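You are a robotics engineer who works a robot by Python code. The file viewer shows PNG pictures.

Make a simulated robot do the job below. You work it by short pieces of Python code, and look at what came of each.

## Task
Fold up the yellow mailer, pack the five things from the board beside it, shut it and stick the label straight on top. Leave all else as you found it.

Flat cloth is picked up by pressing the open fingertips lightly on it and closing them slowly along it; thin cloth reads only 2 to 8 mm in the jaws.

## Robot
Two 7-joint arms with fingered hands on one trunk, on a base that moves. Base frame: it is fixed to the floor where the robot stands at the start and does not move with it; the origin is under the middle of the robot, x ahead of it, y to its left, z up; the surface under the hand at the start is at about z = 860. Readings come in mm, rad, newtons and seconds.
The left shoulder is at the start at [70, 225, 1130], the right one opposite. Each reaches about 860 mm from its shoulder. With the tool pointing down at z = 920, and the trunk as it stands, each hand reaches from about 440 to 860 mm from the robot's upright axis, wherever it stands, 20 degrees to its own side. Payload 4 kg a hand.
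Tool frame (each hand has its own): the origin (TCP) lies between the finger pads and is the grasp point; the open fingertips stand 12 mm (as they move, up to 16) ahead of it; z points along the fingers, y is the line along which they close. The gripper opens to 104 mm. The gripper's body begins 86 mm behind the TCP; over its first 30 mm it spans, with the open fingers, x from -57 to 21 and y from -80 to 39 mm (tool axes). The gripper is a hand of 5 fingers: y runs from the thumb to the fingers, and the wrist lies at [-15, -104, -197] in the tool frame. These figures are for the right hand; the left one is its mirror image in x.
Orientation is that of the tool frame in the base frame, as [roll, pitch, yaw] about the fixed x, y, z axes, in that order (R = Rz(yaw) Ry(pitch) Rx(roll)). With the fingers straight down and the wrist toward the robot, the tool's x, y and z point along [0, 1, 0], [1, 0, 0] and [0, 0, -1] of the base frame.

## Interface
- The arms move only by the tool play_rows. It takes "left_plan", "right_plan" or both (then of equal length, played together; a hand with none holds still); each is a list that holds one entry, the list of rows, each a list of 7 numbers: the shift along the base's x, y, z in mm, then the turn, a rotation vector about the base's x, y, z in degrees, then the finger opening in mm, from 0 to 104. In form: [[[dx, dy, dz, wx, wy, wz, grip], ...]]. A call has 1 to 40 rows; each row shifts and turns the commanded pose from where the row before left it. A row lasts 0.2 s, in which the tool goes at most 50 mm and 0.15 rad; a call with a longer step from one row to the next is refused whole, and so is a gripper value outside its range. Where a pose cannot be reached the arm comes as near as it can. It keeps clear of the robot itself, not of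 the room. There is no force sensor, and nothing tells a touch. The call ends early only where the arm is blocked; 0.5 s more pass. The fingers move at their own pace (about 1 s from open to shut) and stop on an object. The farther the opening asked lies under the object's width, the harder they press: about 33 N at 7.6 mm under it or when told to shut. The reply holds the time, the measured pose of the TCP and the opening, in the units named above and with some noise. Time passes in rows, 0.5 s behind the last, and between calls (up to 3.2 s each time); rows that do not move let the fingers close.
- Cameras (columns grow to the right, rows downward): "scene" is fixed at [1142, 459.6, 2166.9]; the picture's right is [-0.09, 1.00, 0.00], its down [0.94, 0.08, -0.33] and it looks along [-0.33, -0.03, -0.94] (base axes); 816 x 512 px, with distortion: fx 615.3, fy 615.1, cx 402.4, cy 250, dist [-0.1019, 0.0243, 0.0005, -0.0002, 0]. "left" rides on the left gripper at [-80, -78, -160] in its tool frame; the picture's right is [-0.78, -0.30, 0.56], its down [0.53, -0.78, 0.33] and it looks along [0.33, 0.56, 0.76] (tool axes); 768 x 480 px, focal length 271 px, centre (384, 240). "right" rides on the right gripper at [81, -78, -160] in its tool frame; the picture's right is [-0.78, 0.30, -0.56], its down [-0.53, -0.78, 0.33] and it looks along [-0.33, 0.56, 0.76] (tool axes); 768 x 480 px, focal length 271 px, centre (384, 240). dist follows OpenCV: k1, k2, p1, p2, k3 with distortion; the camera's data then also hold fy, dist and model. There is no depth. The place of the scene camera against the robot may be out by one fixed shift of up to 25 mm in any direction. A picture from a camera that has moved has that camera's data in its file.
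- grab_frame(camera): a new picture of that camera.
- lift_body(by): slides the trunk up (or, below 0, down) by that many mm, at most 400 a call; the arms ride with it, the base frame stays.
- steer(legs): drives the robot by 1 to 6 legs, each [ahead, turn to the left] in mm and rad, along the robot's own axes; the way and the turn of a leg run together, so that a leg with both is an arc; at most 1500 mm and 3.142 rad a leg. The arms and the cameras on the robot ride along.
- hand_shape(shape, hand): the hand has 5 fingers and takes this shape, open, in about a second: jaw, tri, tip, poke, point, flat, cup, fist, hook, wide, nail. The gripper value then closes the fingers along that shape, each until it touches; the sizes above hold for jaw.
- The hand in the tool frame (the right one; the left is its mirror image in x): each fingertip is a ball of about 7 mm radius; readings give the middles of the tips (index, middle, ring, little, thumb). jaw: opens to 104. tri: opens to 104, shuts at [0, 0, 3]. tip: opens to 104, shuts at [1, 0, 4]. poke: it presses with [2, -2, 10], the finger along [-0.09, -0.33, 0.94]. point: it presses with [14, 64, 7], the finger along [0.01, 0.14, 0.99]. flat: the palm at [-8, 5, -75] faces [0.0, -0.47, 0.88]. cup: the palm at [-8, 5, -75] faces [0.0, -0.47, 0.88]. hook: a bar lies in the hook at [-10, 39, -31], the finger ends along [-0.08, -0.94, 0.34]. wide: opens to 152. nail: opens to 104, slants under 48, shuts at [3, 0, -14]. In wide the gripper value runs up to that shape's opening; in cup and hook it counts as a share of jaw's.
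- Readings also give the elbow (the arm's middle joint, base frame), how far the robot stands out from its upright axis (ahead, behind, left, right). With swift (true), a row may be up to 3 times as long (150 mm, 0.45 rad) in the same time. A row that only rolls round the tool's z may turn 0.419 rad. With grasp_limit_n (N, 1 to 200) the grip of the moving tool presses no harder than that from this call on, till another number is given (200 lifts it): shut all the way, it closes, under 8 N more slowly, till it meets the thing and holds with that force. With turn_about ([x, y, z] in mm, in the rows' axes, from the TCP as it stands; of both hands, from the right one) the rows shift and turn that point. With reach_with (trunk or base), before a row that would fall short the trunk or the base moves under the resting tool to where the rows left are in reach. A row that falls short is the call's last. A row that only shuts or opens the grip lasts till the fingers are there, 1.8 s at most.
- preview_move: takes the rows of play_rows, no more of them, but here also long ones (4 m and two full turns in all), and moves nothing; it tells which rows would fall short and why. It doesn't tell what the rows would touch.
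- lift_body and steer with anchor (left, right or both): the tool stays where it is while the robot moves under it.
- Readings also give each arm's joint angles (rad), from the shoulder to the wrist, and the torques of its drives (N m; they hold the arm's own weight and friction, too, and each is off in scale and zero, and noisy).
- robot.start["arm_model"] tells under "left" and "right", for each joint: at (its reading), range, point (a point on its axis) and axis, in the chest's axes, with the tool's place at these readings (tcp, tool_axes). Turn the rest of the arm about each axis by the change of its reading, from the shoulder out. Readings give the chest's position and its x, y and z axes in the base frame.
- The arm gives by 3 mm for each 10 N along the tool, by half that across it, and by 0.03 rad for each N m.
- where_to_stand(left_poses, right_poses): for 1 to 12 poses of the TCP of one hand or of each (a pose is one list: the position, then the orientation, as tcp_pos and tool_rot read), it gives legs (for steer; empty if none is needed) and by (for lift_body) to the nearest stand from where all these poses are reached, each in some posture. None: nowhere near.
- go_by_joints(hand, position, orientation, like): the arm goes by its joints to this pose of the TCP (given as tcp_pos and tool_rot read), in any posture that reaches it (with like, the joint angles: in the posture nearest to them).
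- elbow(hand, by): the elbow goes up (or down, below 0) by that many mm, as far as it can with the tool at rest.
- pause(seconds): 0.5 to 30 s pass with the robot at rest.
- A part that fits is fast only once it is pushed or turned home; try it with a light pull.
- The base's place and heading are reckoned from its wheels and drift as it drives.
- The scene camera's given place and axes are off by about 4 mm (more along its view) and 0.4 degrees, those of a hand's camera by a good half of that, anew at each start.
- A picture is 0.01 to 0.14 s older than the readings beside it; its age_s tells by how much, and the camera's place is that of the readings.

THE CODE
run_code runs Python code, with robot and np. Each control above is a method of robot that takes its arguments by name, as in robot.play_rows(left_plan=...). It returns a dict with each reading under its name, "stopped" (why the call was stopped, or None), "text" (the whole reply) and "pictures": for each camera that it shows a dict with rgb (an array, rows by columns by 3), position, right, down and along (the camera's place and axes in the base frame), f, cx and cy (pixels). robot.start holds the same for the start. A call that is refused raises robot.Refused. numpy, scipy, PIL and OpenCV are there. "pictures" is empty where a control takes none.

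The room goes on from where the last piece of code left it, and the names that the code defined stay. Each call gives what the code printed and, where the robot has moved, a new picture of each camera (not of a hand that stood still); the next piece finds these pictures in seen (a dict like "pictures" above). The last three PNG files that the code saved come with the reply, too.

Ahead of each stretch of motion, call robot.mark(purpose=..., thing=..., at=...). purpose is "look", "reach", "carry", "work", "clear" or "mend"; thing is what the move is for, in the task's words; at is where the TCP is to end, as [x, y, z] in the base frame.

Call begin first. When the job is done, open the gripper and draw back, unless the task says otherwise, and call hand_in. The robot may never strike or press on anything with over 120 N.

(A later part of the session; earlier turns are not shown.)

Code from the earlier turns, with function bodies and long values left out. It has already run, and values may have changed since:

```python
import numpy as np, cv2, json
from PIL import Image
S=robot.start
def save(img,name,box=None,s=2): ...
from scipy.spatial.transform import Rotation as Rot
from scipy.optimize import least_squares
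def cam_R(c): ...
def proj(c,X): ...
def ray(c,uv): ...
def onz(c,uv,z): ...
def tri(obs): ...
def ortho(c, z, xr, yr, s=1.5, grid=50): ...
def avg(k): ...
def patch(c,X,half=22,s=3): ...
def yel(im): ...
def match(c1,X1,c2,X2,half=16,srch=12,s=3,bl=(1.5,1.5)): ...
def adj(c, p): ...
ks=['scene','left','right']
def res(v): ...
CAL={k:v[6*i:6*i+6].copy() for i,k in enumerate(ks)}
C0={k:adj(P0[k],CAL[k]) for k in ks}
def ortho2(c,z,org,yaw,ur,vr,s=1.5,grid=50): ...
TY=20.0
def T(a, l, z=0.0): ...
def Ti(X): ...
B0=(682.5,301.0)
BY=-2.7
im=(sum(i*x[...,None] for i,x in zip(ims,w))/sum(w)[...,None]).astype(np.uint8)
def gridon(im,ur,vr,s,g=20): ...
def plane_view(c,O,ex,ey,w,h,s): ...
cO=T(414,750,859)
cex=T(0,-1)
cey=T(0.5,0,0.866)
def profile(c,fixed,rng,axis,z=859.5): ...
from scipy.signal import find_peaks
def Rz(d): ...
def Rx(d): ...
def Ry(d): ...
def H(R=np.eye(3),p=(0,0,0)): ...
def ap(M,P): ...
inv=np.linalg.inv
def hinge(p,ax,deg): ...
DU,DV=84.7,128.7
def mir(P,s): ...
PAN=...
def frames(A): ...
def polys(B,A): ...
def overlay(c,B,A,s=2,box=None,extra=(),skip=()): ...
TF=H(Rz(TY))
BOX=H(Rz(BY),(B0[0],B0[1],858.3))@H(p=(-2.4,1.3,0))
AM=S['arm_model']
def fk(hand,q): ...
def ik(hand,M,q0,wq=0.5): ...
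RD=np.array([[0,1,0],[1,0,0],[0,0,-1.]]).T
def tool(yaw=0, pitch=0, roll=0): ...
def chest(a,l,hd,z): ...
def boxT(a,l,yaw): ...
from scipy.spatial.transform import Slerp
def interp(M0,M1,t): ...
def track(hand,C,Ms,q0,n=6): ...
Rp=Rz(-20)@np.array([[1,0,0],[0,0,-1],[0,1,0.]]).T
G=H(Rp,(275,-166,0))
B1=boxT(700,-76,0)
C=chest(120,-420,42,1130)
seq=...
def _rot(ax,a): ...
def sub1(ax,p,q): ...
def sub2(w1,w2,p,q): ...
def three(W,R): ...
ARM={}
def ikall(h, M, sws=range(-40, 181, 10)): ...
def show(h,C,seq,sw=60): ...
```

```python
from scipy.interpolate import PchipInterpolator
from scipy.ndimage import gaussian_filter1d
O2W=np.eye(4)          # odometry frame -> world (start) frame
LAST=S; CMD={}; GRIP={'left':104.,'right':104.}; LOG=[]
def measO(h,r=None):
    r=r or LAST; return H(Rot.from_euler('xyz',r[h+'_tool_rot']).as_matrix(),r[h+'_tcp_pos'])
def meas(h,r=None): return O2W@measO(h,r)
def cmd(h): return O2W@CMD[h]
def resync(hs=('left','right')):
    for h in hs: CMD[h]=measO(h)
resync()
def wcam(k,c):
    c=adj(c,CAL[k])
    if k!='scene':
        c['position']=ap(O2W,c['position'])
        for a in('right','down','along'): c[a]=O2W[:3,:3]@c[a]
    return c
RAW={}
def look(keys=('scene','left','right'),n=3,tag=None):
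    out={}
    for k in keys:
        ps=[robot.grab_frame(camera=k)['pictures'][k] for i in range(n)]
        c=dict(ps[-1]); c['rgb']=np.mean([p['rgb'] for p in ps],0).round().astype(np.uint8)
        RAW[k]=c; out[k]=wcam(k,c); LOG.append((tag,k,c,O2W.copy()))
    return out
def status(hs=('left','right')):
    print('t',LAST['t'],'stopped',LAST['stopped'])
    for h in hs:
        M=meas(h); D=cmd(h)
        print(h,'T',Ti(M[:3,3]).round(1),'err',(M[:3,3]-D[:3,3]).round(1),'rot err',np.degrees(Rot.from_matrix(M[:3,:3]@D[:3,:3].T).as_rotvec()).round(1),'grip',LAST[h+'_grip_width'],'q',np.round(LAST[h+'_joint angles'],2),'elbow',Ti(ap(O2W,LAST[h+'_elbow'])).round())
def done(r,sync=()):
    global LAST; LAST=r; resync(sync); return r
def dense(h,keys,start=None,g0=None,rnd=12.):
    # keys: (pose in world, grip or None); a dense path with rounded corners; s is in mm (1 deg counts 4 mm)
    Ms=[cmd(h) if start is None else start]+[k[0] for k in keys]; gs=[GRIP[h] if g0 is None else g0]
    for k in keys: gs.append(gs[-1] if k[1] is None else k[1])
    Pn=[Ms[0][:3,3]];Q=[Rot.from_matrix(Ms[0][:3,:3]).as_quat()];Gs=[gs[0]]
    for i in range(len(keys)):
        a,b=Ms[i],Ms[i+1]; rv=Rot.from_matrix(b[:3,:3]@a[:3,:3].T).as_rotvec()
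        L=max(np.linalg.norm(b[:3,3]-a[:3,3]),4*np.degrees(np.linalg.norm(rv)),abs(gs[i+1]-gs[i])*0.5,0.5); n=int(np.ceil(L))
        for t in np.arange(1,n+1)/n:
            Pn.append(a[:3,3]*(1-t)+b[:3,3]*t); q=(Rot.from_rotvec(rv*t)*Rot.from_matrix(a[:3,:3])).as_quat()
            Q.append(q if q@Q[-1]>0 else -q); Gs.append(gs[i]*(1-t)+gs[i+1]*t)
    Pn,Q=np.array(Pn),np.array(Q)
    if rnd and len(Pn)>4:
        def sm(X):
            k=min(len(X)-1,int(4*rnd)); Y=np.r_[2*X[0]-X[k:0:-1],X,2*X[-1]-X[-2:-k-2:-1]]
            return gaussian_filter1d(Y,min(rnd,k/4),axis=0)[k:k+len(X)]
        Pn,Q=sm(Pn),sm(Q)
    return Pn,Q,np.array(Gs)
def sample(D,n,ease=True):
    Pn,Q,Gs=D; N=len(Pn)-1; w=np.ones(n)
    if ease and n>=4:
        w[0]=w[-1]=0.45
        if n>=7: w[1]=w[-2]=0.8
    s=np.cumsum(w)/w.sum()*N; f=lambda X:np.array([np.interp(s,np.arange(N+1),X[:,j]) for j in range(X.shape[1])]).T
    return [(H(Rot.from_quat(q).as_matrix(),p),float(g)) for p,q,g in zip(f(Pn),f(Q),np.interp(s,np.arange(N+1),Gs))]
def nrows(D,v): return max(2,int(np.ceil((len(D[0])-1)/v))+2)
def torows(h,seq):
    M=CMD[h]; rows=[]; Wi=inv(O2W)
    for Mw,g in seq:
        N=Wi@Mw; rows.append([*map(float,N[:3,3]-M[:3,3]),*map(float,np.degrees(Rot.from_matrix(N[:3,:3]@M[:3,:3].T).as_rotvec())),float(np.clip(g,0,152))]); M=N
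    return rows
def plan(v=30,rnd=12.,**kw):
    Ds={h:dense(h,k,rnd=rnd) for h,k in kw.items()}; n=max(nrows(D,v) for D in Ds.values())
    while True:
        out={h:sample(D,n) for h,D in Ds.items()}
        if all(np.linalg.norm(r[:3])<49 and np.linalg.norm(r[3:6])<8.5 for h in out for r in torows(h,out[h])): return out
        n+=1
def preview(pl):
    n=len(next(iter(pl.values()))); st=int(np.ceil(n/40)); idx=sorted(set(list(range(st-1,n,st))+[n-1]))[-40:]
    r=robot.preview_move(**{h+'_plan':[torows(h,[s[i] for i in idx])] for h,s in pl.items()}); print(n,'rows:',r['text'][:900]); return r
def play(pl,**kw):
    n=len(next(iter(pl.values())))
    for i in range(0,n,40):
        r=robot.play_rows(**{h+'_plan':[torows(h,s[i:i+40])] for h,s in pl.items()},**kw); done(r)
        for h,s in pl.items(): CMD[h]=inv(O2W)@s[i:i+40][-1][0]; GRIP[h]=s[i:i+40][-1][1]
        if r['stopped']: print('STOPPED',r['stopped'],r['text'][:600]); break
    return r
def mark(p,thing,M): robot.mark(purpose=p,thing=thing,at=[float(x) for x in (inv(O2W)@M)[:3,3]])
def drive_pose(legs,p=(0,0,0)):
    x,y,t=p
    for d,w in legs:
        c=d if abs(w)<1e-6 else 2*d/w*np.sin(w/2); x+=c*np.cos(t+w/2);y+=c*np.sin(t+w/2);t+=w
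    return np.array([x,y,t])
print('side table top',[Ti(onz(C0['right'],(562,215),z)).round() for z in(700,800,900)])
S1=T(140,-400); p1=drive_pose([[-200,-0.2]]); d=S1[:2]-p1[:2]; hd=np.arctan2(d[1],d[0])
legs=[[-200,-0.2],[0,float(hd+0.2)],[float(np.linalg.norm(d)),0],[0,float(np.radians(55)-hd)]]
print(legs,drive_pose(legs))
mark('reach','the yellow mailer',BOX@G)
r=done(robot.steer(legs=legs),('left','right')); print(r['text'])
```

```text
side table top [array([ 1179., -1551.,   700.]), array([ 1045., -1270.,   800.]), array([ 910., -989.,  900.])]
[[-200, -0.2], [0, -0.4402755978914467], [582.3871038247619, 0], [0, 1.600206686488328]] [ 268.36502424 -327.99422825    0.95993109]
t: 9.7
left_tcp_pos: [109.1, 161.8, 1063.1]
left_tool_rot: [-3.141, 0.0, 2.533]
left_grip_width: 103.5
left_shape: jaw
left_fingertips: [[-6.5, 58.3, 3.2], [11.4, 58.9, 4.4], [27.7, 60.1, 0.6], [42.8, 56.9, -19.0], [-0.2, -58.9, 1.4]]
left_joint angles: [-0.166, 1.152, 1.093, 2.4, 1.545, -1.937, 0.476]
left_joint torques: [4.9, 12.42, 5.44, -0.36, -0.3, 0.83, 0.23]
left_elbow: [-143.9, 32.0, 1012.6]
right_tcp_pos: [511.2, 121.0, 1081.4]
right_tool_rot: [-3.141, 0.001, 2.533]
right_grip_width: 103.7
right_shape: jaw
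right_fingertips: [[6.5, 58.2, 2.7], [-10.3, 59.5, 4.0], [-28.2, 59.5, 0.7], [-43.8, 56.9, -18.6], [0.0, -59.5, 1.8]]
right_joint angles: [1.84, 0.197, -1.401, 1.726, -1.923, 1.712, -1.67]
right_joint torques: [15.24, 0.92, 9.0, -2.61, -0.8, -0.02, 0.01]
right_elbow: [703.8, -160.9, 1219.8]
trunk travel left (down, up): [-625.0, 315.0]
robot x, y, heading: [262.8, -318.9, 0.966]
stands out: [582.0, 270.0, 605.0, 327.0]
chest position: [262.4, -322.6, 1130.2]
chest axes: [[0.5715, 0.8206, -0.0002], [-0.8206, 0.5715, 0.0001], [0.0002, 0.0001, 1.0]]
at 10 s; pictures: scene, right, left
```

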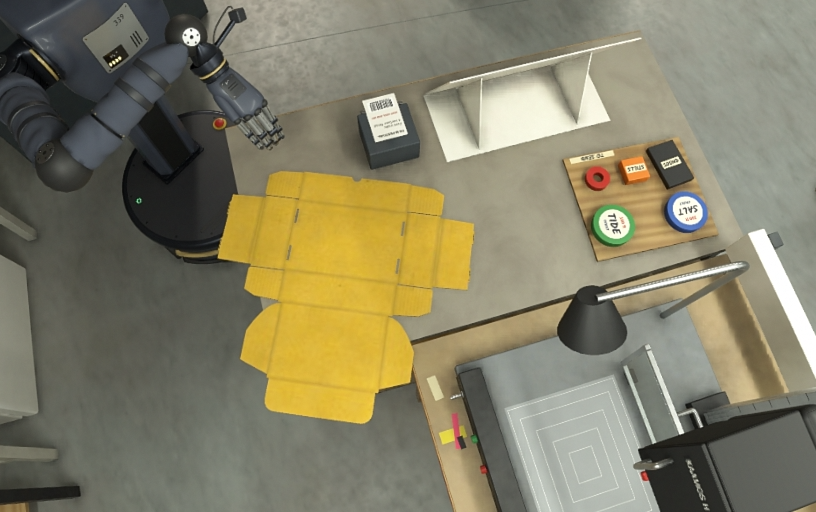

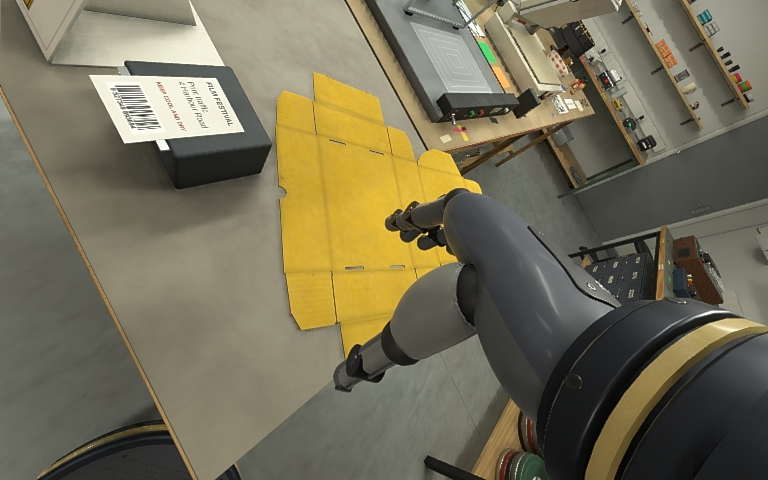

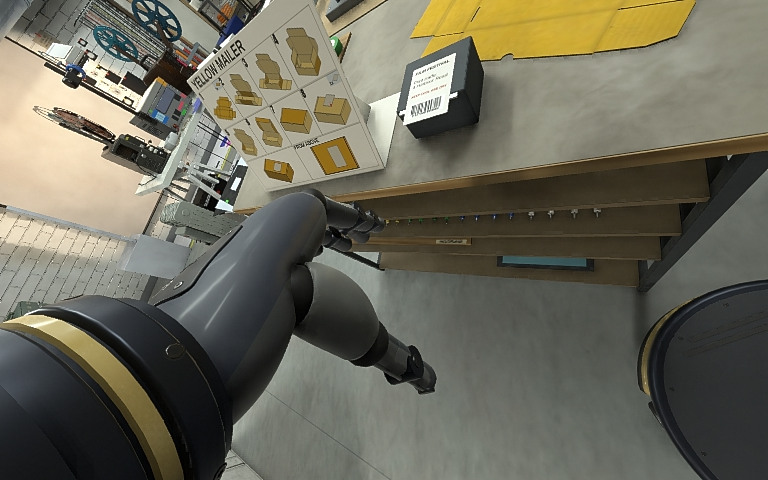

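```python
V=look(n=4,tag='S1')
def gray(im): return im.astype(np.float32).mean(-1)
def match2(c1,X1,c2,X2,half=16,srch=25,s=2,bl=1.0,fn=yel):
    a=cv2.GaussianBlur(fn(patch(c1,X1,half,s)),(0,0),bl*s); b=cv2.GaussianBlur(fn(patch(c2,X2,half+srch,s)),(0,0),bl*s)
    r=cv2.matchTemplate(b,a,cv2.TM_CCOEFF_NORMED); _,m,_,l=cv2.minMaxLoc(r); l=np.array(l,float)
    i,j=int(l[1]),int(l[0])
    if 0<i<r.shape[0]-1 and 0<j<r.shape[1]-1:
        l[0]+=0.5*(r[i,j-1]-r[i,j+1])/(r[i,j-1]-2*r[i,j]+r[i,j+1]); l[1]+=0.5*(r[i-1,j]-r[i+1,j])/(r[i-1,j]-2*r[i,j]+r[i+1,j])
    return np.array([X2[0]+srch-l[1]/s,X2[1]+srch-l[0]/s,X2[2]]),m
LABC=[T(555.8,167.4,933.4),T(554.6,244.5,933.4),T(439.2,241.7,933.4),T(440.3,165.1,933.4)]
pts=[(n,ap(BOX,[u,v_,1.2]),yel) for n,(u,v_) in {'sLF':(-45,122),'sLB':(45,122),'sRF':(-45,-122),'sRB':(45,-122),'eRF':(-148,-198),'cRF':(-85,-205),'notch':(-152,0),'eLF':(-148,198),'iLF':(-78,280),'iLB':(78,280),'cLF':(-85,205),'eLB':(148,198)}.items()]+[('lab%d'%i,X,gray) for i,X in enumerate(LABC)]
for n,X,fn in pts:
    s=n
    for k in('left','right'):
        Y,m=match2(C0['scene'] if n in('eLF','iLF','cLF') else C0['left'],X,V[k],X,fn=fn); s+=f'  {k} {(Y-X)[:2].round(1)} {m:.2f}'
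    print(s)
Image.fromarray(plane_view(V['left'],cO-20*cex-20*cey,cex,cey,480,360,2.5)).save('b.png')
```

```text
sLF  left [-8.5 -1.3] 0.66  right [-6.   2.6] 0.93
sLB  left [25. 25.] 0.00  right [-5.1  2. ] 0.87
sRF  left [-1.5 16.6] 1.00  right [-5.7  1.9] 0.99
sRB  left [25. 25.] 0.00  right [-6.1  1.7] 0.99
eRF  left [-5.3  2.6] 1.00  right [-6.7  2.3] 1.00
cRF  left [ 10.  -16.9] 1.00  right [-6.6  2.7] 0.99
notch  left [-5.7  0.7] 0.98  right [-5.4  2.4] 0.99
eLF  left [4.8 5. ] 0.91  right [-4.  4.] 0.99
iLF  left [-7.5 -0.9] 0.99  right [-4.4  4.1] 1.00
iLB  left [25. 25.] 0.00  right [-5.6  4.3] 1.00
cLF  left [-7.9  1.5] 0.97  right [-5.   3.5] 0.99
eLB  left [25. 25.] 0.00  right [-6.1  3.9] 1.00
lab0  left [-4.9  1.6] 0.99  right [-6.1  3.5] 1.00
lab1  left [-4.9  1.5] 0.99  right [-5.9  3.8] 0.97
lab2  left [-3.5  1.4] 0.85  right [-5.8  3.6] 0.91
lab3  left [-4.6  1.1] 0.95  right [-5.9  3.1] 0.93
at 10 s; pictures: b.png
```

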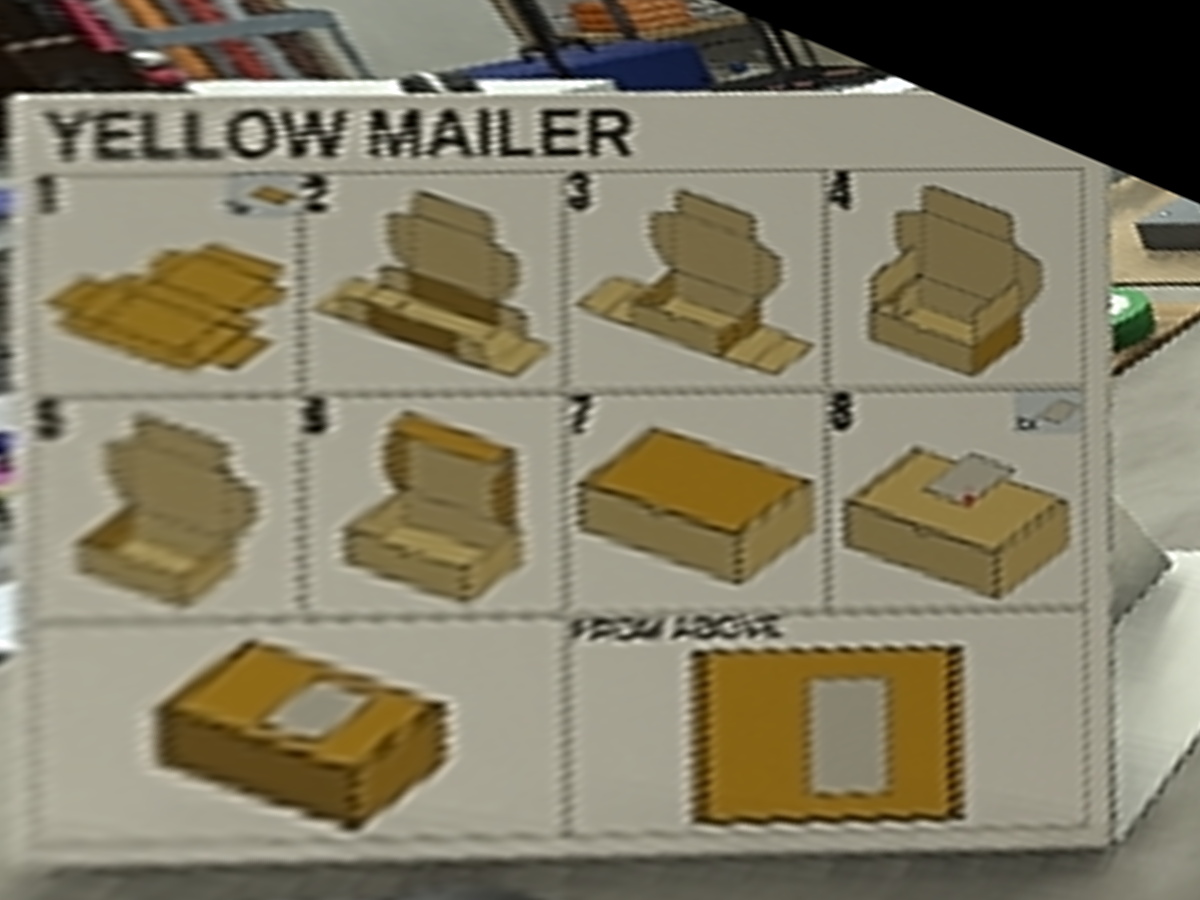

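```python
O2W=H(p=(5.7,-2.5,0))
def chestW(r=None):
    r=r or LAST; u,_,vt=np.linalg.svd(np.array(r['chest axes']).T); return O2W@H(u@vt,r['chest position'])
C=chestW()
def pinchR(yaw): return Rz(-yaw)@np.array([[1,0,0],[0,0,-1],[0,1,0.]]).T
for yw in (10,20):
    G=H(pinchR(yw),(270,-167,2))
    for nm,M in [('air',H(p=(0,0,130))@BOX@G@H(p=(0,0,-150))),('pre',BOX@G@H(p=(0,0,-60))),('pinch',BOX@G),('moved',B1@G)]+[(f'b{b}',B1@frames({'back':b,'lid':-min(20,b/5)})['lid']@G) for b in (45,90,125)]:
        o=[x for x in ikall('right',inv(C)@M,(20,40,60,80,100,120)) if x[1][5]<0]
        print(yw,nm,' '.join(f"{x[0]}:{x[1][4:].round(1)}" for x in o))
```

```text
10 air 20:[ 0.9 -1.5  2.8] 100:[ 1.4 -0.5 -2.9] 120:[ 1.4 -0.2 -2.7]
10 pre 20:[ 0.8 -1.1  2.7] 40:[ 0.9 -0.9  2.9] 100:[ 1.1 -0.3 -2.8] 120:[ 0.6 -0.1 -2. ]
10 pinch 20:[ 0.7 -1.   2.7] 40:[ 0.9 -0.9  2.8] 120:[ 1.5 -0.1 -2.8]
10 moved 20:[ 1.2 -1.2  1.9] 40:[ 1.5 -1.1  1.9] 60:[ 1.9 -1.   1.9] 80:[ 2.2 -0.9  1.8] 100:[ 2.6 -0.9  1.7]
10 b45 20:[ 1.  -1.1  1.9] 40:[ 1.2 -0.9  2. ] 60:[ 1.4 -0.6  2.1] 80:[ 1.6 -0.4  2.1] 100:[ 2.  -0.2  2. ] 120:[-2.4 -0.1  0.3]
10 b90 20:[ 0.8 -0.8  1.6] 40:[ 0.7 -0.6  2. ] 60:[ 0.4 -0.4  2.5] 80:[-0.2 -0.3 -2.9] 100:[-0.6 -0.5 -2.2] 120:[-0.8 -0.7 -1.8]
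10 b125 20:[ 1.2 -0.3  0.7] 40:[ 0.2 -0.1  1.9] 60:[-1.2 -0.3 -2.8] 80:[-1.3 -0.6 -2.6] 100:[-1.2 -0.9 -2.4] 120:[-1.1 -1.2 -2.3]
20 air 40:[ 0.8 -1.3 -3. ] 60:[ 0.9 -1.1 -2.7] 80:[ 0.9 -0.9 -2.5] 100:[ 0.9 -0.6 -2.2] 120:[ 0.6 -0.4 -1.8]
20 pre 20:[ 0.5 -1.1  3. ] 60:[ 0.7 -0.8 -2.8] 80:[ 0.7 -0.6 -2.5] 100:[ 0.6 -0.5 -2.1] 120:[ 0.3 -0.4 -1.5]
20 pinch 20:[ 0.5 -1.   2.9] 60:[ 0.7 -0.7 -2.9] 80:[ 0.8 -0.6 -2.6] 100:[ 0.8 -0.4 -2.3] 120:[ 0.5 -0.3 -1.7]
20 moved 20:[ 1.1 -1.1  2.2] 40:[ 1.4 -1.   2.2] 60:[ 1.7 -0.8  2.2] 80:[ 2.  -0.7  2.2] 100:[ 2.5 -0.6  2. ]
20 b45 20:[ 0.9 -0.9  2.1] 40:[ 1.  -0.7  2.3] 60:[ 1.1 -0.5  2.5] 80:[ 1.  -0.3  2.8] 100:[ 0.3 -0.1 -2.5] 120:[-0.9 -0.2 -1. ]
20 b90 20:[ 0.8 -0.5  1.7] 40:[ 0.5 -0.4  2.3] 80:[-0.7 -0.4 -2.4] 100:[-0.8 -0.6 -2. ] 120:[-0.8 -0.9 -1.7]
20 b125 20:[ 2.  -0.3 -0.1] 40:[-2.5 -0.2 -1.6] 60:[-1.8 -0.4 -2.2] 80:[-1.6 -0.7 -2.2] 100:[-1.4 -1.  -2.2] 120:[-1.2 -1.3 -2.1]
at 10 s; pictures: none, as the robot has not moved
```

```python
G=H(pinchR(8),(268,-167,2))
AIR=H(p=(0,0,90))@BOX@G@H(p=(0,0,-130))
o=[x for x in ikall('right',inv(C)@AIR,(20,25,30,35,40)) if x[1][5]<0]
for x in o: print(x[0],x[1].round(2),Ti(ap(C,x[2])).round())
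qt=o[1][1]; q0=np.array(LAST['right_joint angles'])
HP=np.array([[0,0,0],[6,59,10],[0,-60,10],[-43,57,-19],[81,-78,-160],[-15,-104,-197]])
for t in np.linspace(0,1,11):
    M,pts=fk('right',q0*(1-t)+qt*t); M=C@M
    print(round(t,1),[tuple(int(z) for z in Ti(p)) for p in ap(M,HP)[[0,2,4,5]]],'el',Ti(ap(C,pts[3])).round(),'minz',ap(M,HP)[:,2].min().round())
```

```text
20 [ 0.4   0.48  0.21  1.8   0.87 -1.43  2.75] [ 524. -595.  870.]
25 [ 0.38  0.55  0.16  1.8   0.91 -1.37  2.79] [ 528. -613.  877.]
30 [ 0.37  0.61  0.11  1.8   0.95 -1.31  2.83] [ 532. -631.  887.]
35 [ 0.36  0.68  0.06  1.8   0.99 -1.26  2.87] [ 537. -648.  898.]
40 [ 0.36  0.75  0.01  1.8   1.03 -1.2   2.91] [ 541. -664.  910.]
0.0 [(525, -65, 1082), (476, -100, 1072), (415, -44, 1242), (449, -137, 1279)] el [ 611. -397. 1221.] minz 1072.0
0.1 [(426, -29, 1097), (375, -54, 1118), (452, -46, 1290), (476, -149, 1279)] el [ 624. -403. 1177.] minz 1063.0
0.2 [(375, -13, 1178), (350, -31, 1231), (526, -61, 1294), (510, -164, 1274)] el [ 632. -412. 1132.] minz 1110.0
0.3 [(402, -16, 1276), (424, -26, 1332), (583, -84, 1247), (549, -183, 1262)] el [ 635. -426. 1088.] minz 1224.0
0.4 [(493, -32, 1340), (550, -35, 1360), (593, -114, 1194), (591, -208, 1244)] el [ 632. -444. 1046.] minz 1194.0
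0.5 [(610, -59, 1351), (662, -54, 1320), (578, -154, 1182), (631, -238, 1219)] el [ 625. -466. 1006.] minz 1183.0
0.6 [(722, -98, 1312), (731, -83, 1253), (593, -206, 1213), (669, -275, 1188)] el [ 612. -490.  970.] minz 1188.0
0.7 [(811, -145, 1239), (772, -124, 1197), (662, -271, 1240), (700, -319, 1153)] el [ 596. -518.  939.] minz 1153.0
0.8 [(867, -199, 1145), (811, -177, 1149), (760, -347, 1215), (724, -368, 1117)] el [ 576. -548.  912.] minz 1099.0
0.9 [(885, -257, 1043), (849, -240, 1089), (833, -424, 1132), (739, -422, 1083)] el [ 553. -580.  892.] minz 971.0
1.0 [(859, -317, 950), (864, -309, 1010), (847, -496, 1028), (745, -479, 1054)] el [ 528. -613.  877.] minz 891.0
at 10 s; pictures: none, as the robot has not moved
```

```python
def goj(h,M,like=None):
    N=inv(O2W)@M; kw={} if like is None else {'like':[float(x) for x in like]}
    r=done(robot.go_by_joints(hand=h,position=[float(x) for x in N[:3,3]],orientation=[float(x) for x in Rot.from_matrix(N[:3,:3]).as_euler('xyz')],**kw)); CMD[h]=N; return r
mark('reach','the yellow mailer (lid flap)',BOX@G)
r=goj('right',AIR,qt); status()
V=look(tag='air')
Image.fromarray(overlay(V['right'],BOX,{},2)).save('a.png')
```

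```text
t 15.5 stopped None
left T [ 162.5  110.4 1063.1] err [0.2 0.  0. ] rot err [0. 0. 0.] grip 103.5 q [-0.17  1.15  1.09  2.4   1.54 -1.94  0.48] elbow [-120.   75. 1013.]
right T [ 858.9 -317.4  950.4] err [-0.2  0.3  0.1] rot err [ 0.1 -0.1 -0. ] grip 103.6 q [-0.81  2.13  0.26  1.8   2.2   0.02  2.81] elbow [ 602. -685. 1242.]
at 16 s; pictures: scene, right, a.png
```

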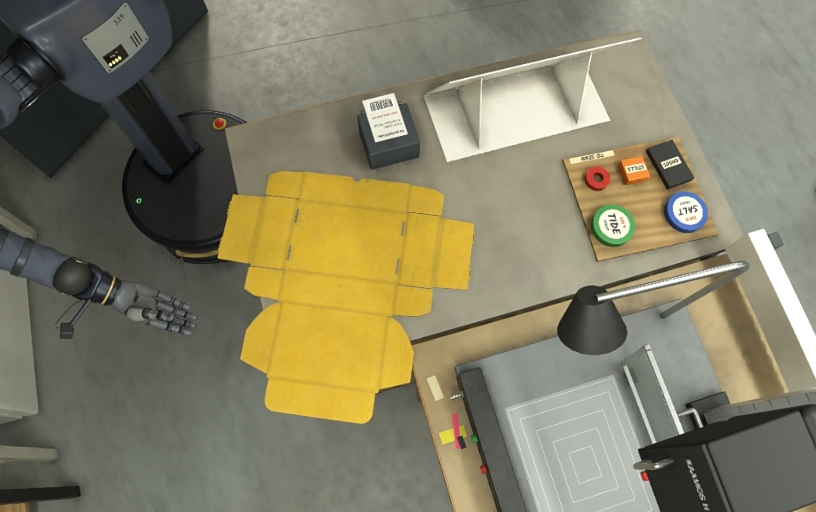

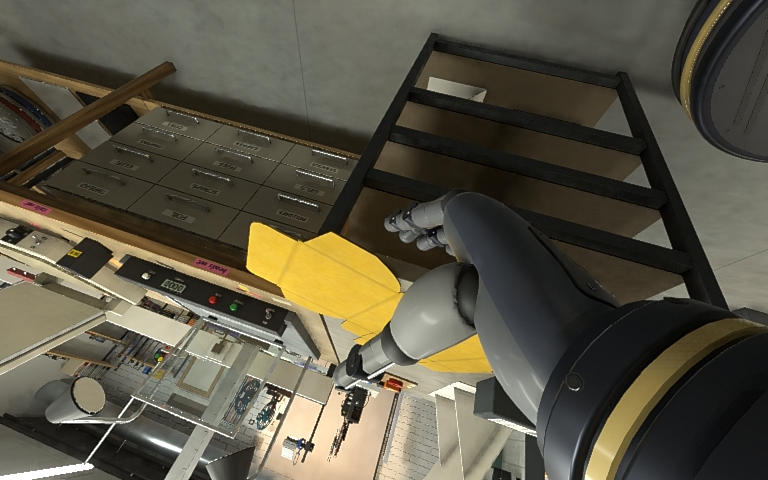

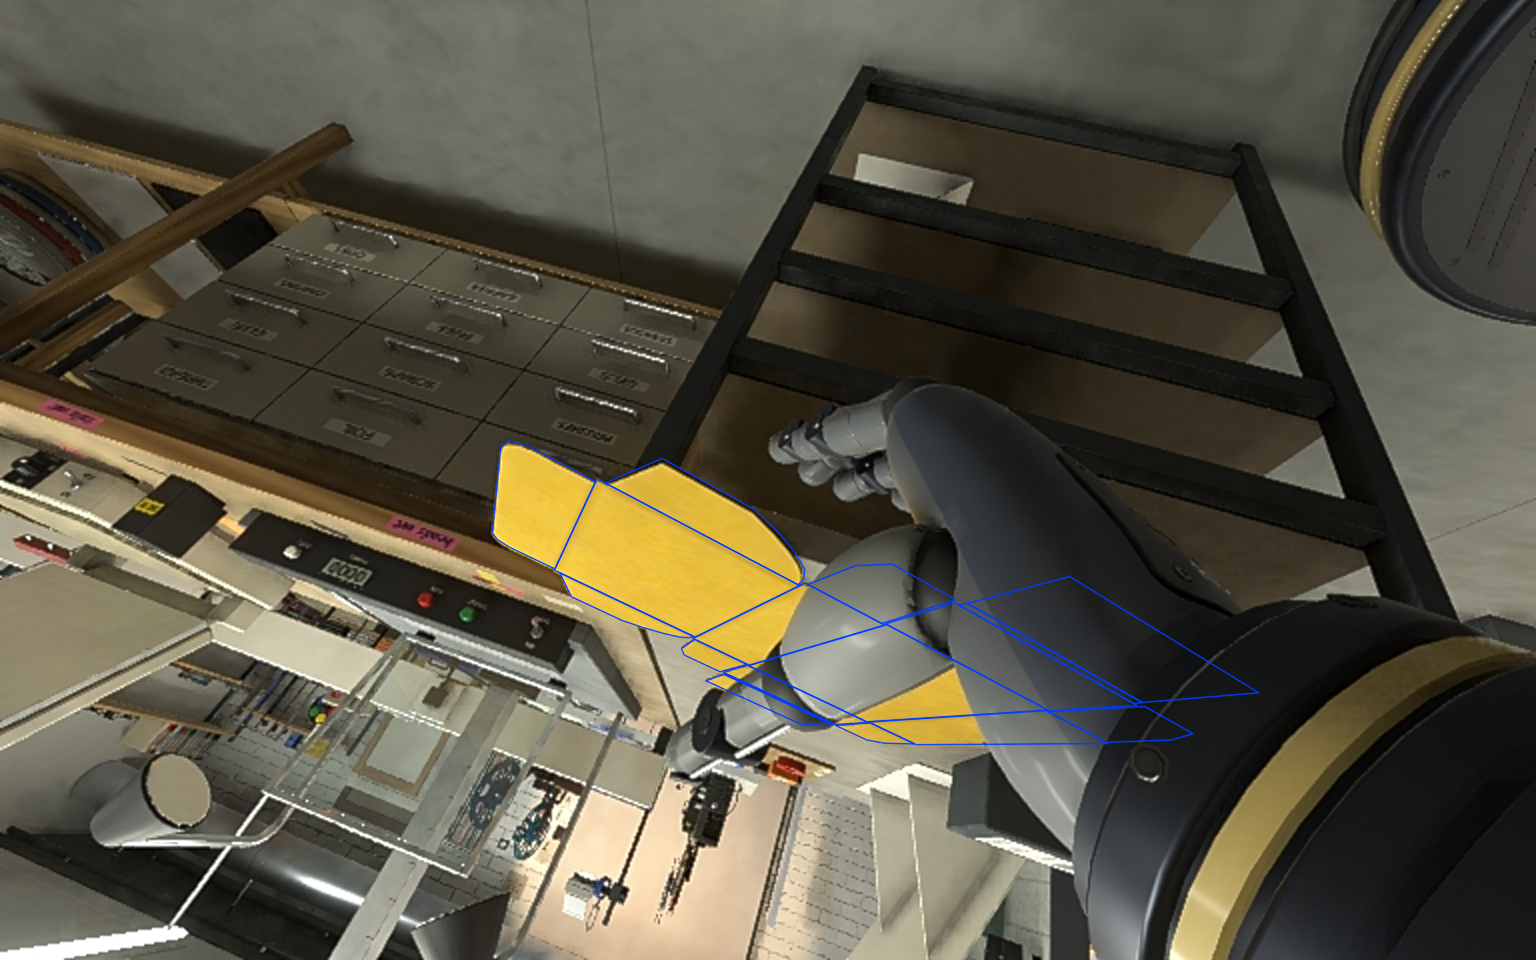

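```python
def outline(B,A,step=6):
    out=[]
    for k,p in polys(B,A).items():
        for i in range(len(p)):
            a,b=p[i],p[(i+1)%len(p)]; out.append(np.linspace(a,b,int(np.linalg.norm(b-a)/step)+2))
    return np.concatenate(out)
def dbox(Pw,lo,hi):
    Q=ap(inv(TF),Pw); return np.linalg.norm(np.maximum(np.maximum(np.array(lo)-Q,Q-np.array(hi)),0),axis=1).min()
DISP=((455,141,850),(581,267,935))
a0,l0,_=Ti(BOX[:3,3]); y0=BY-TY
slide=[boxT(a0+(697-a0)*t**2.2,l0+(-76-l0)*(1-(1-t)**1.3),y0*(1-t**1.5)) for t in np.linspace(0,1,9)]
for Bm in slide: print(Ti(Bm[:3,3]).round(),'disp',dbox(outline(Bm,{}),*DISP).round(),'com',Ti(ap(Bm,[88,0,0])).round(),'pinch',Ti((Bm@G)[:3,3]).round())
B1=slide[-1]
keys=[(BOX@G@H(p=(0,0,-70)),50),(BOX@G,50)]+[(Bm@G,0) for Bm in slide[1:]]+[(B1@frames({'back':b,'lid':-min(20,b/5)})['lid']@G,0) for b in range(15,126,10)]
r=preview(plan(right=keys)); print(r.keys())
HOLD=B1@H(tool(5),(-25,35,11))
r=preview(plan(left=[(H(p=(0,0,130))@HOLD,0),(HOLD,0)]))
```

```text
[743.  52. 858.] disp 24.0 com [824.  18. 858.] pinch [ 925. -206.  860.]
[742.  31. 858.] disp 31.0 com [824.  -1. 858.] pinch [ 929. -223.  860.]
[740.  12. 858.] disp 35.0 com [823. -18. 858.] pinch [ 936. -236.  860.]
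[737.  -7. 858.] disp 34.0 com [821. -33. 858.] pinch [ 943. -247.  860.]
[733. -24. 858.] disp 29.0 com [818. -46. 858.] pinch [ 950. -254.  860.]
[726. -40. 858.] disp 23.0 com [813. -58. 858.] pinch [ 956. -257.  860.]
[718. -55. 858.] disp 10.0 com [806. -67. 858.] pinch [ 961. -257.  860.]
[709. -67. 858.] disp 0.0 com [796. -74. 858.] pinch [ 964. -253.  860.]
[697. -76. 858.] disp 11.0 com [785. -76. 858.] pinch [ 965. -243.  860.]
27 rows: right hand would fall short: row 4, 5, 6, 7, 8, 9, 10, 11, 25, 26, 27 (row 4: joint 1, 7 at its end (1 is at the shoulder); short by 10.0 mm and 0.0 rad; another posture of the arm reaches the last pose; with reach_with the robot looks for a place from which the rows are in reach)
right fingertips at the last pose, as now bent (base frame): [[794.0, 37.0, 1045.0], [798.0, 42.0, 1029.0], [803.0, 42.0, 1012.0], [811.0, 27.0, 995.0], [689.0, -1.0, 1009.0]]
dict_keys(['stopped', 'text', 'right hand would fall short', 'right fingertips at the last pose, as now bent (base frame)', 'pictures'])
25 rows: left hand would fall short: row 17, 18, 19, 20, 21, 22, 23, 24, 25 (row 17: joint 1, 2 at its end (1 is at the shoulder); short by 26.0 mm and 0.017 rad; another posture of the arm reaches the last pose; with reach_with the robot looks for a place from which the rows are in reach)
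left fingertips at the last pose, as now bent (base frame): [[695.0, 214.0, 866.0], [688.0, 229.0, 865.0], [682.0, 245.0, 869.0], [673.0, 258.0, 888.0], [586.0, 170.0, 867.0]]
at 16 s; pictures: scene
```

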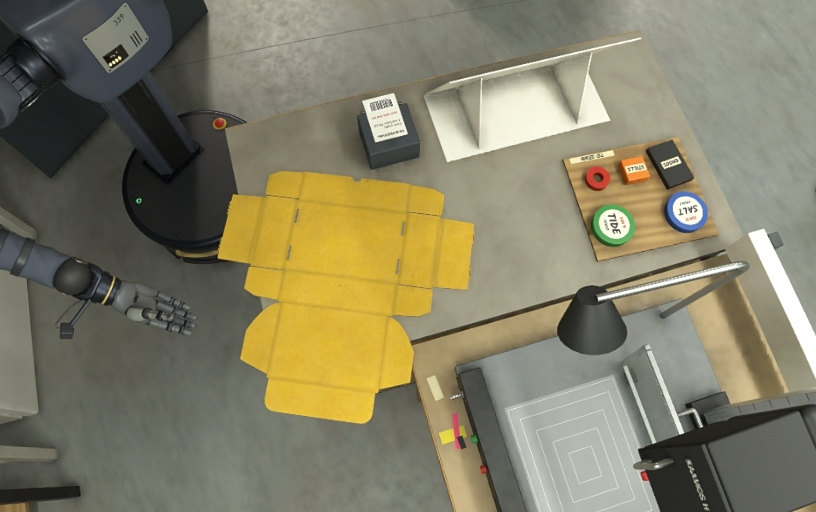

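```python
def simj(h,M,sw,sg=-1,pick=None):
    C=chestW(); o=[x for x in ikall(h,inv(C)@M,(sw,)) if x[1][5]*sg>0]
    o.sort(key=lambda x:abs(x[1][1])); qt=o[0][1]; q0=np.array(LAST[h+'_joint angles']); print(h,'target',qt.round(2))
    hp=HP*([1,1,1] if h=='right' else [-1,1,1]); A=meas(h)[:3,3]; Bp=M[:3,3]
    for t in np.linspace(0,1,7):
        F,pts=fk(h,q0*(1-t)+qt*t); F=C@F; p=F[:3,3]; d=Bp-A; s=np.clip((p-A)@d/(d@d),0,1)
        print(round(t,2),[tuple(int(z) for z in Ti(p)) for p in ap(F,hp)[[0,1,2,4,5]]],'el',Ti(ap(C,pts[3])).round(),'off',np.linalg.norm(p-A-s*d).round())
    return qt
G=H(pinchR(3),(268,-167,2))
PRE=H(p=(0,0,25))@BOX@G@H(p=(0,0,-115))
qr=simj('right',PRE,35)
slide=[boxT(a0+(705-a0)*t**3,l0+(-78-l0)*(1-(1-t)**1.6),y0*(1-t**1.6)) for t in np.linspace(0,1,9)]; B1=slide[-1]
print([dbox(outline(Bm,{}),*DISP).round() for Bm in slide])
keys=[('pinch',BOX@G)]+[('s',Bm@G) for Bm in slide[4::4]]+[(f'b{b}',B1@frames({'back':b,'lid':-min(20,b/5)})['lid']@G) for b in range(25,126,25)]
q=track('right',chestW(),keys,qr)
HOLD=B1@H(tool(5),(-25,35,11)); HOV=H(p=(0,0,170))@HOLD@H(p=(60,-90,0))
ql=simj('left',HOV,55)
q=track('left',chestW(),[('hold',HOLD),('hold2',B1@H(tool(5),(30,35,11)))],ql)
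```

```text
right target [ 0.35  0.63  0.02  1.59  1.08 -1.14  2.61]
0.0 [(857, -319, 950), (868, -313, 891), (862, -310, 1010), (845, -498, 1028), (743, -481, 1054)] el [ 602. -686. 1241.] off 2.0
0.17 [(887, -390, 978), (901, -386, 920), (888, -381, 1038), (862, -568, 1056), (759, -546, 1074)] el [ 568. -754. 1206.] off 83.0
0.33 [(899, -445, 976), (916, -442, 918), (899, -436, 1036), (865, -621, 1054), (763, -596, 1069)] el [ 537. -796. 1145.] off 137.0
0.5 [(902, -469, 951), (919, -466, 893), (902, -460, 1011), (866, -645, 1029), (764, -618, 1044)] el [ 517. -805. 1069.] off 159.0
0.67 [(900, -454, 916), (914, -450, 858), (901, -445, 976), (868, -631, 994), (767, -605, 1013)] el [ 510. -779.  992.] off 145.0
0.83 [(892, -398, 889), (904, -392, 830), (895, -389, 949), (874, -577, 967), (772, -557, 990)] el [ 516. -721.  928.] off 90.0
1.0 [(875, -309, 885), (885, -303, 826), (879, -300, 945), (879, -488, 963), (776, -480, 989)] el [ 529. -639.  889.] off 0.0
[np.float64(24.0), np.float64(33.0), np.float64(39.0), np.float64(41.0), np.float64(39.0), np.float64(34.0), np.float64(21.0), np.float64(9.0), np.float64(12.0)]
pinch      err   0.0 q [ 0.66  0.44 -0.16  1.19  0.95 -1.03  2.53] elbow [ 568. -539.  906.] wrist [ 826. -377.  965.] d 553.0
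s          err   0.0 q [ 0.73  0.53 -0.09  0.98  1.18 -1.14  2.18] elbow [ 588. -559.  931.] wrist [ 877. -449.  965.] d 583.0
s          err   7.5 q [ 1.22  0.44 -0.14  0.13  1.23 -1.24  1.56] elbow [ 641. -490. 1046.] wrist [ 937. -441.  967.] d 641.0
b25        err   0.3 q [ 0.88  0.53 -0.1   0.9   1.21 -1.19  1.75] elbow [ 611. -542.  964.] wrist [ 899. -441. 1018.] d 594.0
b50        err   0.0 q [ 0.68  0.58 -0.07  1.35  1.11 -1.05  1.78] elbow [ 583. -579.  928.] wrist [ 833. -441. 1050.] d 524.0
b75        err   0.0 q [ 0.49  0.59 -0.02  1.71  0.96 -0.88  1.76] elbow [ 550. -609.  898.] wrist [ 759. -441. 1056.] d 451.0
b100       err   0.0 q [ 0.28  0.56  0.01  1.97  0.78 -0.68  1.65] elbow [ 505. -632.  868.] wrist [ 687. -441. 1032.] d 388.0
b125       err   0.0 q [ 0.03  0.55 -0.04  2.11  0.62 -0.26  1.4 ] elbow [ 448. -667.  850.] wrist [ 623. -441.  973.] d 352.0
left target [ 1.31  0.44 -0.85  1.64  1.03 -1.59  0.41]
0.0 [(160, 109, 1063), (212, 138, 1053), (111, 75, 1053), (143, -1, 1223), (66, 62, 1260)] el [-120.   72. 1013.] off 2.0
0.17 [(209, 128, 1042), (263, 154, 1034), (160, 93, 1032), (170, 44, 1214), (92, 113, 1232)] el [-79.  79. 975.] off 34.0
0.33 [(279, 133, 1025), (334, 154, 1018), (228, 100, 1015), (221, 72, 1202), (147, 149, 1205)] el [-22.  89. 952.] off 59.0
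0.5 [(362, 118, 1017), (420, 134, 1011), (308, 91, 1007), (293, 75, 1195), (228, 158, 1192)] el [ 45. 101. 949.] off 65.0
0.67 [(447, 86, 1020), (506, 94, 1013), (391, 65, 1010), (375, 45, 1197), (321, 136, 1197)] el [115. 109. 967.] off 51.0
0.83 [(523, 44, 1028), (583, 46, 1020), (465, 31, 1018), (452, -10, 1202), (409, 84, 1216)] el [ 181.  110. 1007.] off 25.0
1.0 [(585, 9, 1039), (644, 8, 1029), (525, 3, 1029), (514, -78, 1199), (480, 14, 1236)] el [ 236.  102. 1064.] off 0.0
hold       err   0.0 q [ 1.12  0.2  -1.04  1.32  0.77 -1.24  0.4 ] elbow [282.  38. 996.] wrist [ 575.  -37. 1067.] d 530.0
hold2      err   0.0 q [ 1.2   0.03 -1.04  0.98  0.79 -1.13  0.29] elbow [ 325.    0. 1021.] wrist [ 630.  -37. 1067.] d 583.0
at 16 s; pictures: none, as the robot has not moved
```

```python
G=H(pinchR(10),(268,-167,2))
PRE=H(p=(0,0,25))@BOX@G@H(p=(0,0,-115))
qr=simj('right',PRE,30)
mark('reach','the yellow mailer (lid flap)',BOX@G)
r=goj('right',PRE,qr)
mark('reach','the yellow mailer (floor panel)',HOLD)
r=goj('left',HOV,ql); status()
V=look(tag='pre')
Image.fromarray(overlay(V['right'],BOX,{},3,(150,120,560,420))).save('a.png')
Image.fromarray(overlay(V['left'],BOX,{},1.6)).save('b.png')
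keys=[(BOX@G@H(p=(0,0,-60)),50),(BOX@G,50)]+[(Bm@G,0) for Bm in slide[1:]]+[(B1@frames({'back':b,'lid':-min(20,b/5)})['lid']@G,0) for b in range(15,126,10)]
r=preview(plan(right=keys))
r=preview(plan(left=[(H(p=(0,0,60))@HOLD,0),(HOLD,0)]))
```

```text
right target [ 0.31  0.54  0.06  1.71  0.87 -1.15  2.79]
0.0 [(857, -319, 950), (868, -313, 891), (862, -310, 1010), (845, -498, 1028), (743, -481, 1054)] el [ 602. -686. 1241.] off 2.0
0.17 [(878, -387, 971), (892, -383, 913), (880, -379, 1031), (856, -566, 1049), (754, -545, 1069)] el [ 567. -756. 1201.] off 76.0
0.33 [(885, -437, 964), (900, -433, 906), (886, -429, 1024), (855, -614, 1042), (753, -590, 1059)] el [ 534. -798. 1136.] off 124.0
0.5 [(885, -457, 938), (901, -453, 880), (886, -448, 998), (850, -633, 1016), (749, -606, 1033)] el [ 511. -805. 1055.] off 143.0
0.67 [(882, -439, 906), (896, -435, 848), (884, -431, 966), (847, -615, 983), (747, -588, 1003)] el [ 500. -775.  975.] off 131.0
0.83 [(876, -385, 884), (888, -380, 825), (880, -377, 944), (847, -562, 961), (747, -537, 984)] el [ 501. -712.  908.] off 82.0
1.0 [(863, -302, 885), (873, -297, 826), (868, -294, 945), (845, -481, 963), (744, -460, 989)] el [ 509. -623.  868.] off 0.0
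t 22.6 stopped None
left T [ 586.3    7.3 1039.7] err [ 1.6 -1.1  0.4] rot err [ 0. -0. -0.] grip 103.5 q [ 1.29  0.43 -0.82  1.64  1.01 -1.61  0.4 ] elbow [ 240.   99. 1058.]
right T [ 862.3 -302.8  885.5] err [-0.8 -0.4  0.2] rot err [-0.  -0.1 -0.1] grip 103.6 q [ 0.3   0.6   0.01  1.73  0.9  -1.12  2.83] elbow [ 516. -638.  876.]
25 rows: every row is in reach
right fingertips at the last pose, as now bent (base frame): [[802.0, 38.0, 1045.0], [806.0, 43.0, 1030.0], [811.0, 44.0, 1013.0], [819.0, 30.0, 995.0], [698.0, 0.0, 1009.0]]
10 rows: every row is in reach
left fingertips at the last pose, as now bent (base frame): [[703.0, 214.0, 866.0], [697.0, 229.0, 865.0], [690.0, 245.0, 869.0], [681.0, 258.0, 888.0], [594.0, 170.0, 867.0]]
at 23 s; pictures: scene, right, left, a.png, b.png
```

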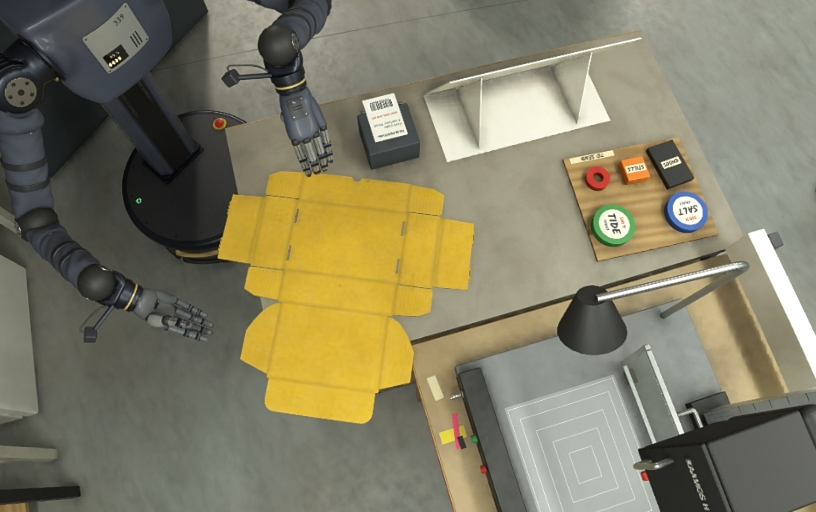

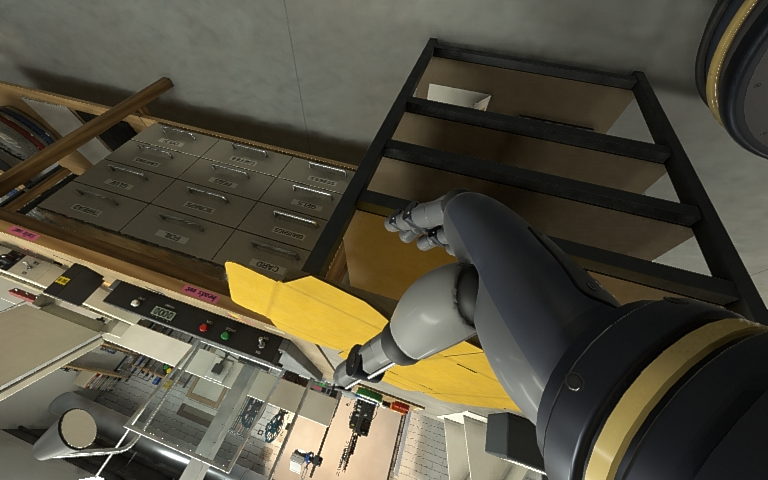

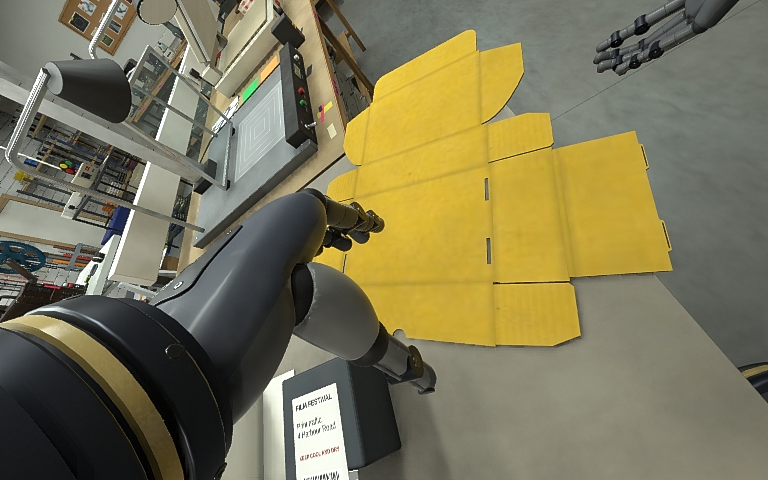

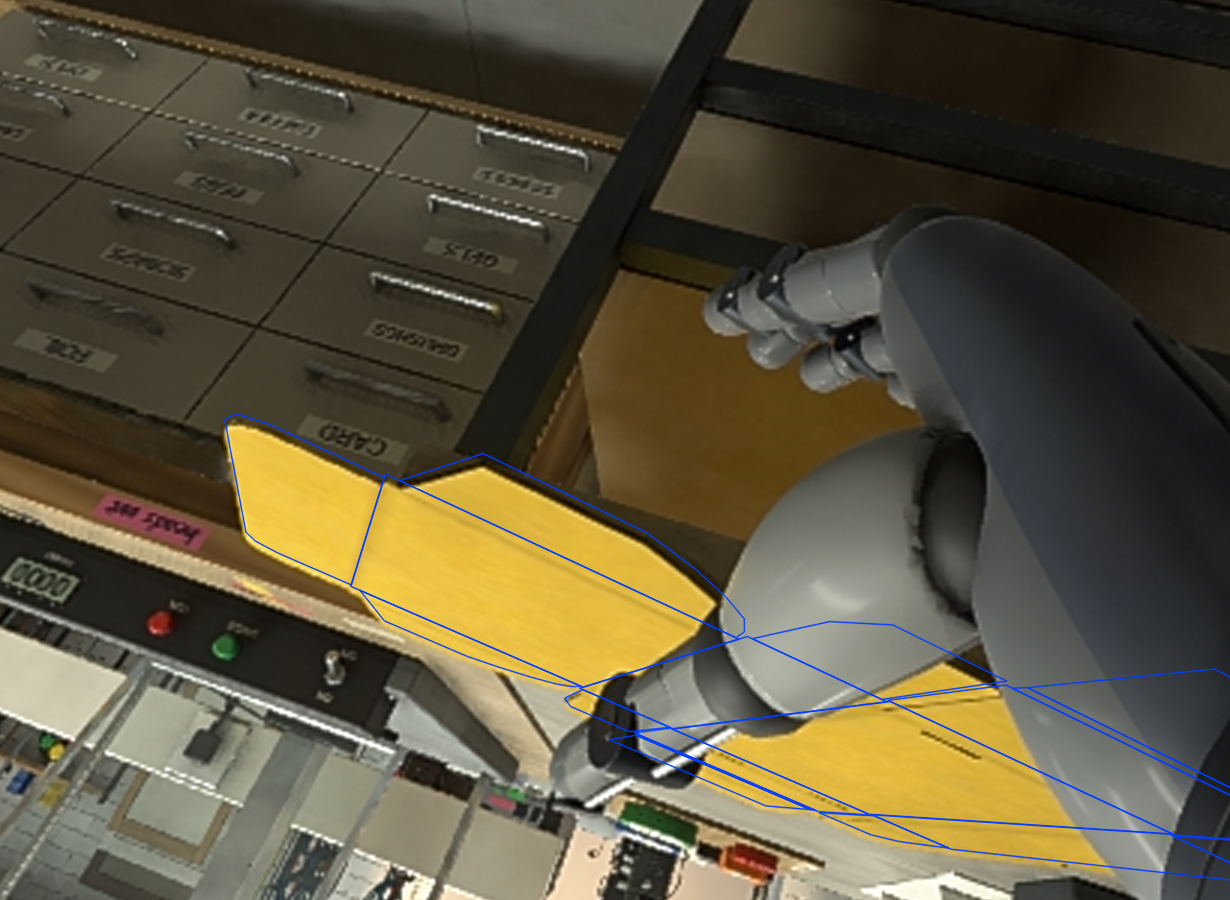

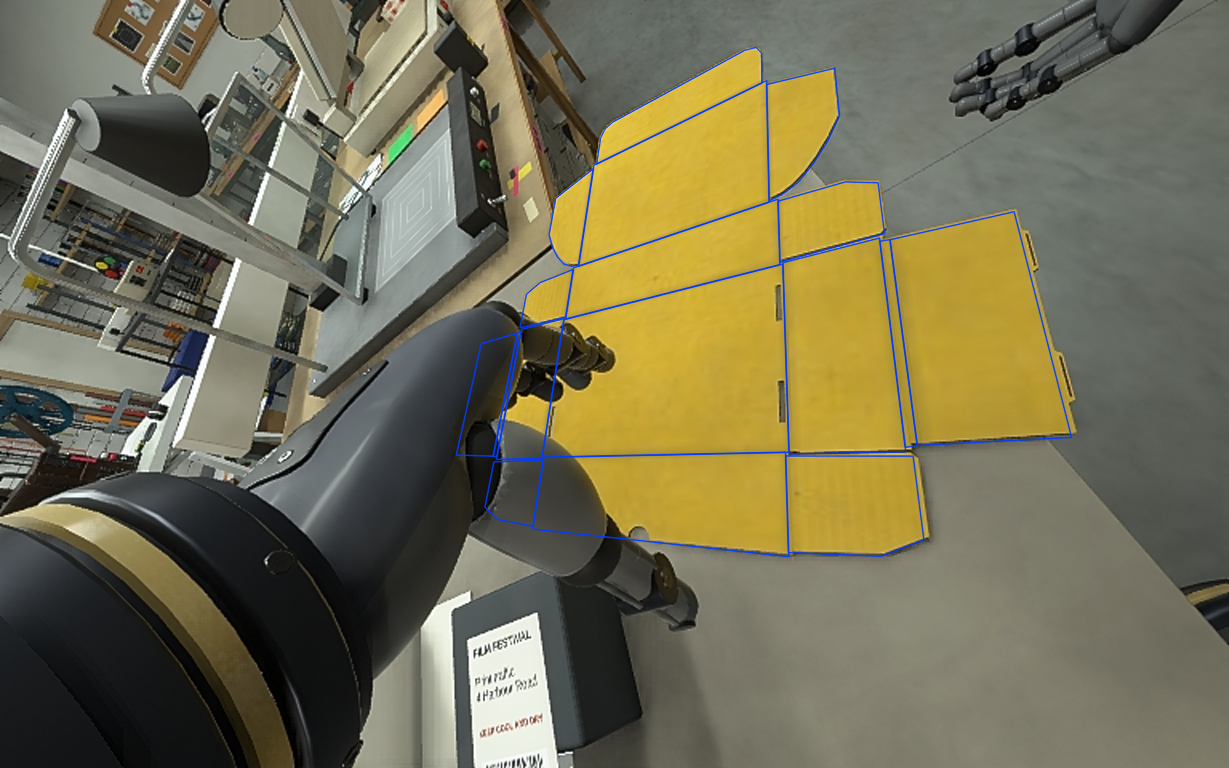

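```python
ZB=861.3
def boxT(a,l,yaw): return TF@H(Rz(yaw),(a,l,ZB))
BOX[2,3]=ZB
G=H(pinchR(10),(268,-167,1))
mark('reach','the yellow mailer (lid flap)',BOX@G)
pl=plan(v=25,right=[(BOX@G@H(p=(0,0,-55)),50),(BOX@G,36)])
pl['right']+=[(BOX@G,0)]
play(pl); status(('right',)); print(LAST['right_fingertips'])
V=look(tag='pinch')
Image.fromarray(overlay(V['left'],BOX,{},3,(400,0,768,260))).save('b.png')
```

```text
t 26.0 stopped None
right T [ 925.6 -208.   862.5] err [ 0.9 -1.9  0.2] rot err [-0.1 -0.2 -0.1] grip 0.0 q [ 0.62  0.41 -0.15  1.29  0.78 -1.01  2.73] elbow [ 557. -537.  891.]
[[8.0, 5.6, 4.3], [-11.0, 4.6, 4.0], [-28.8, 5.4, 0.8], [-43.1, 4.1, -12.5], [0.5, -7.2, 2.9]]
at 26 s; pictures: scene, right, b.png
```

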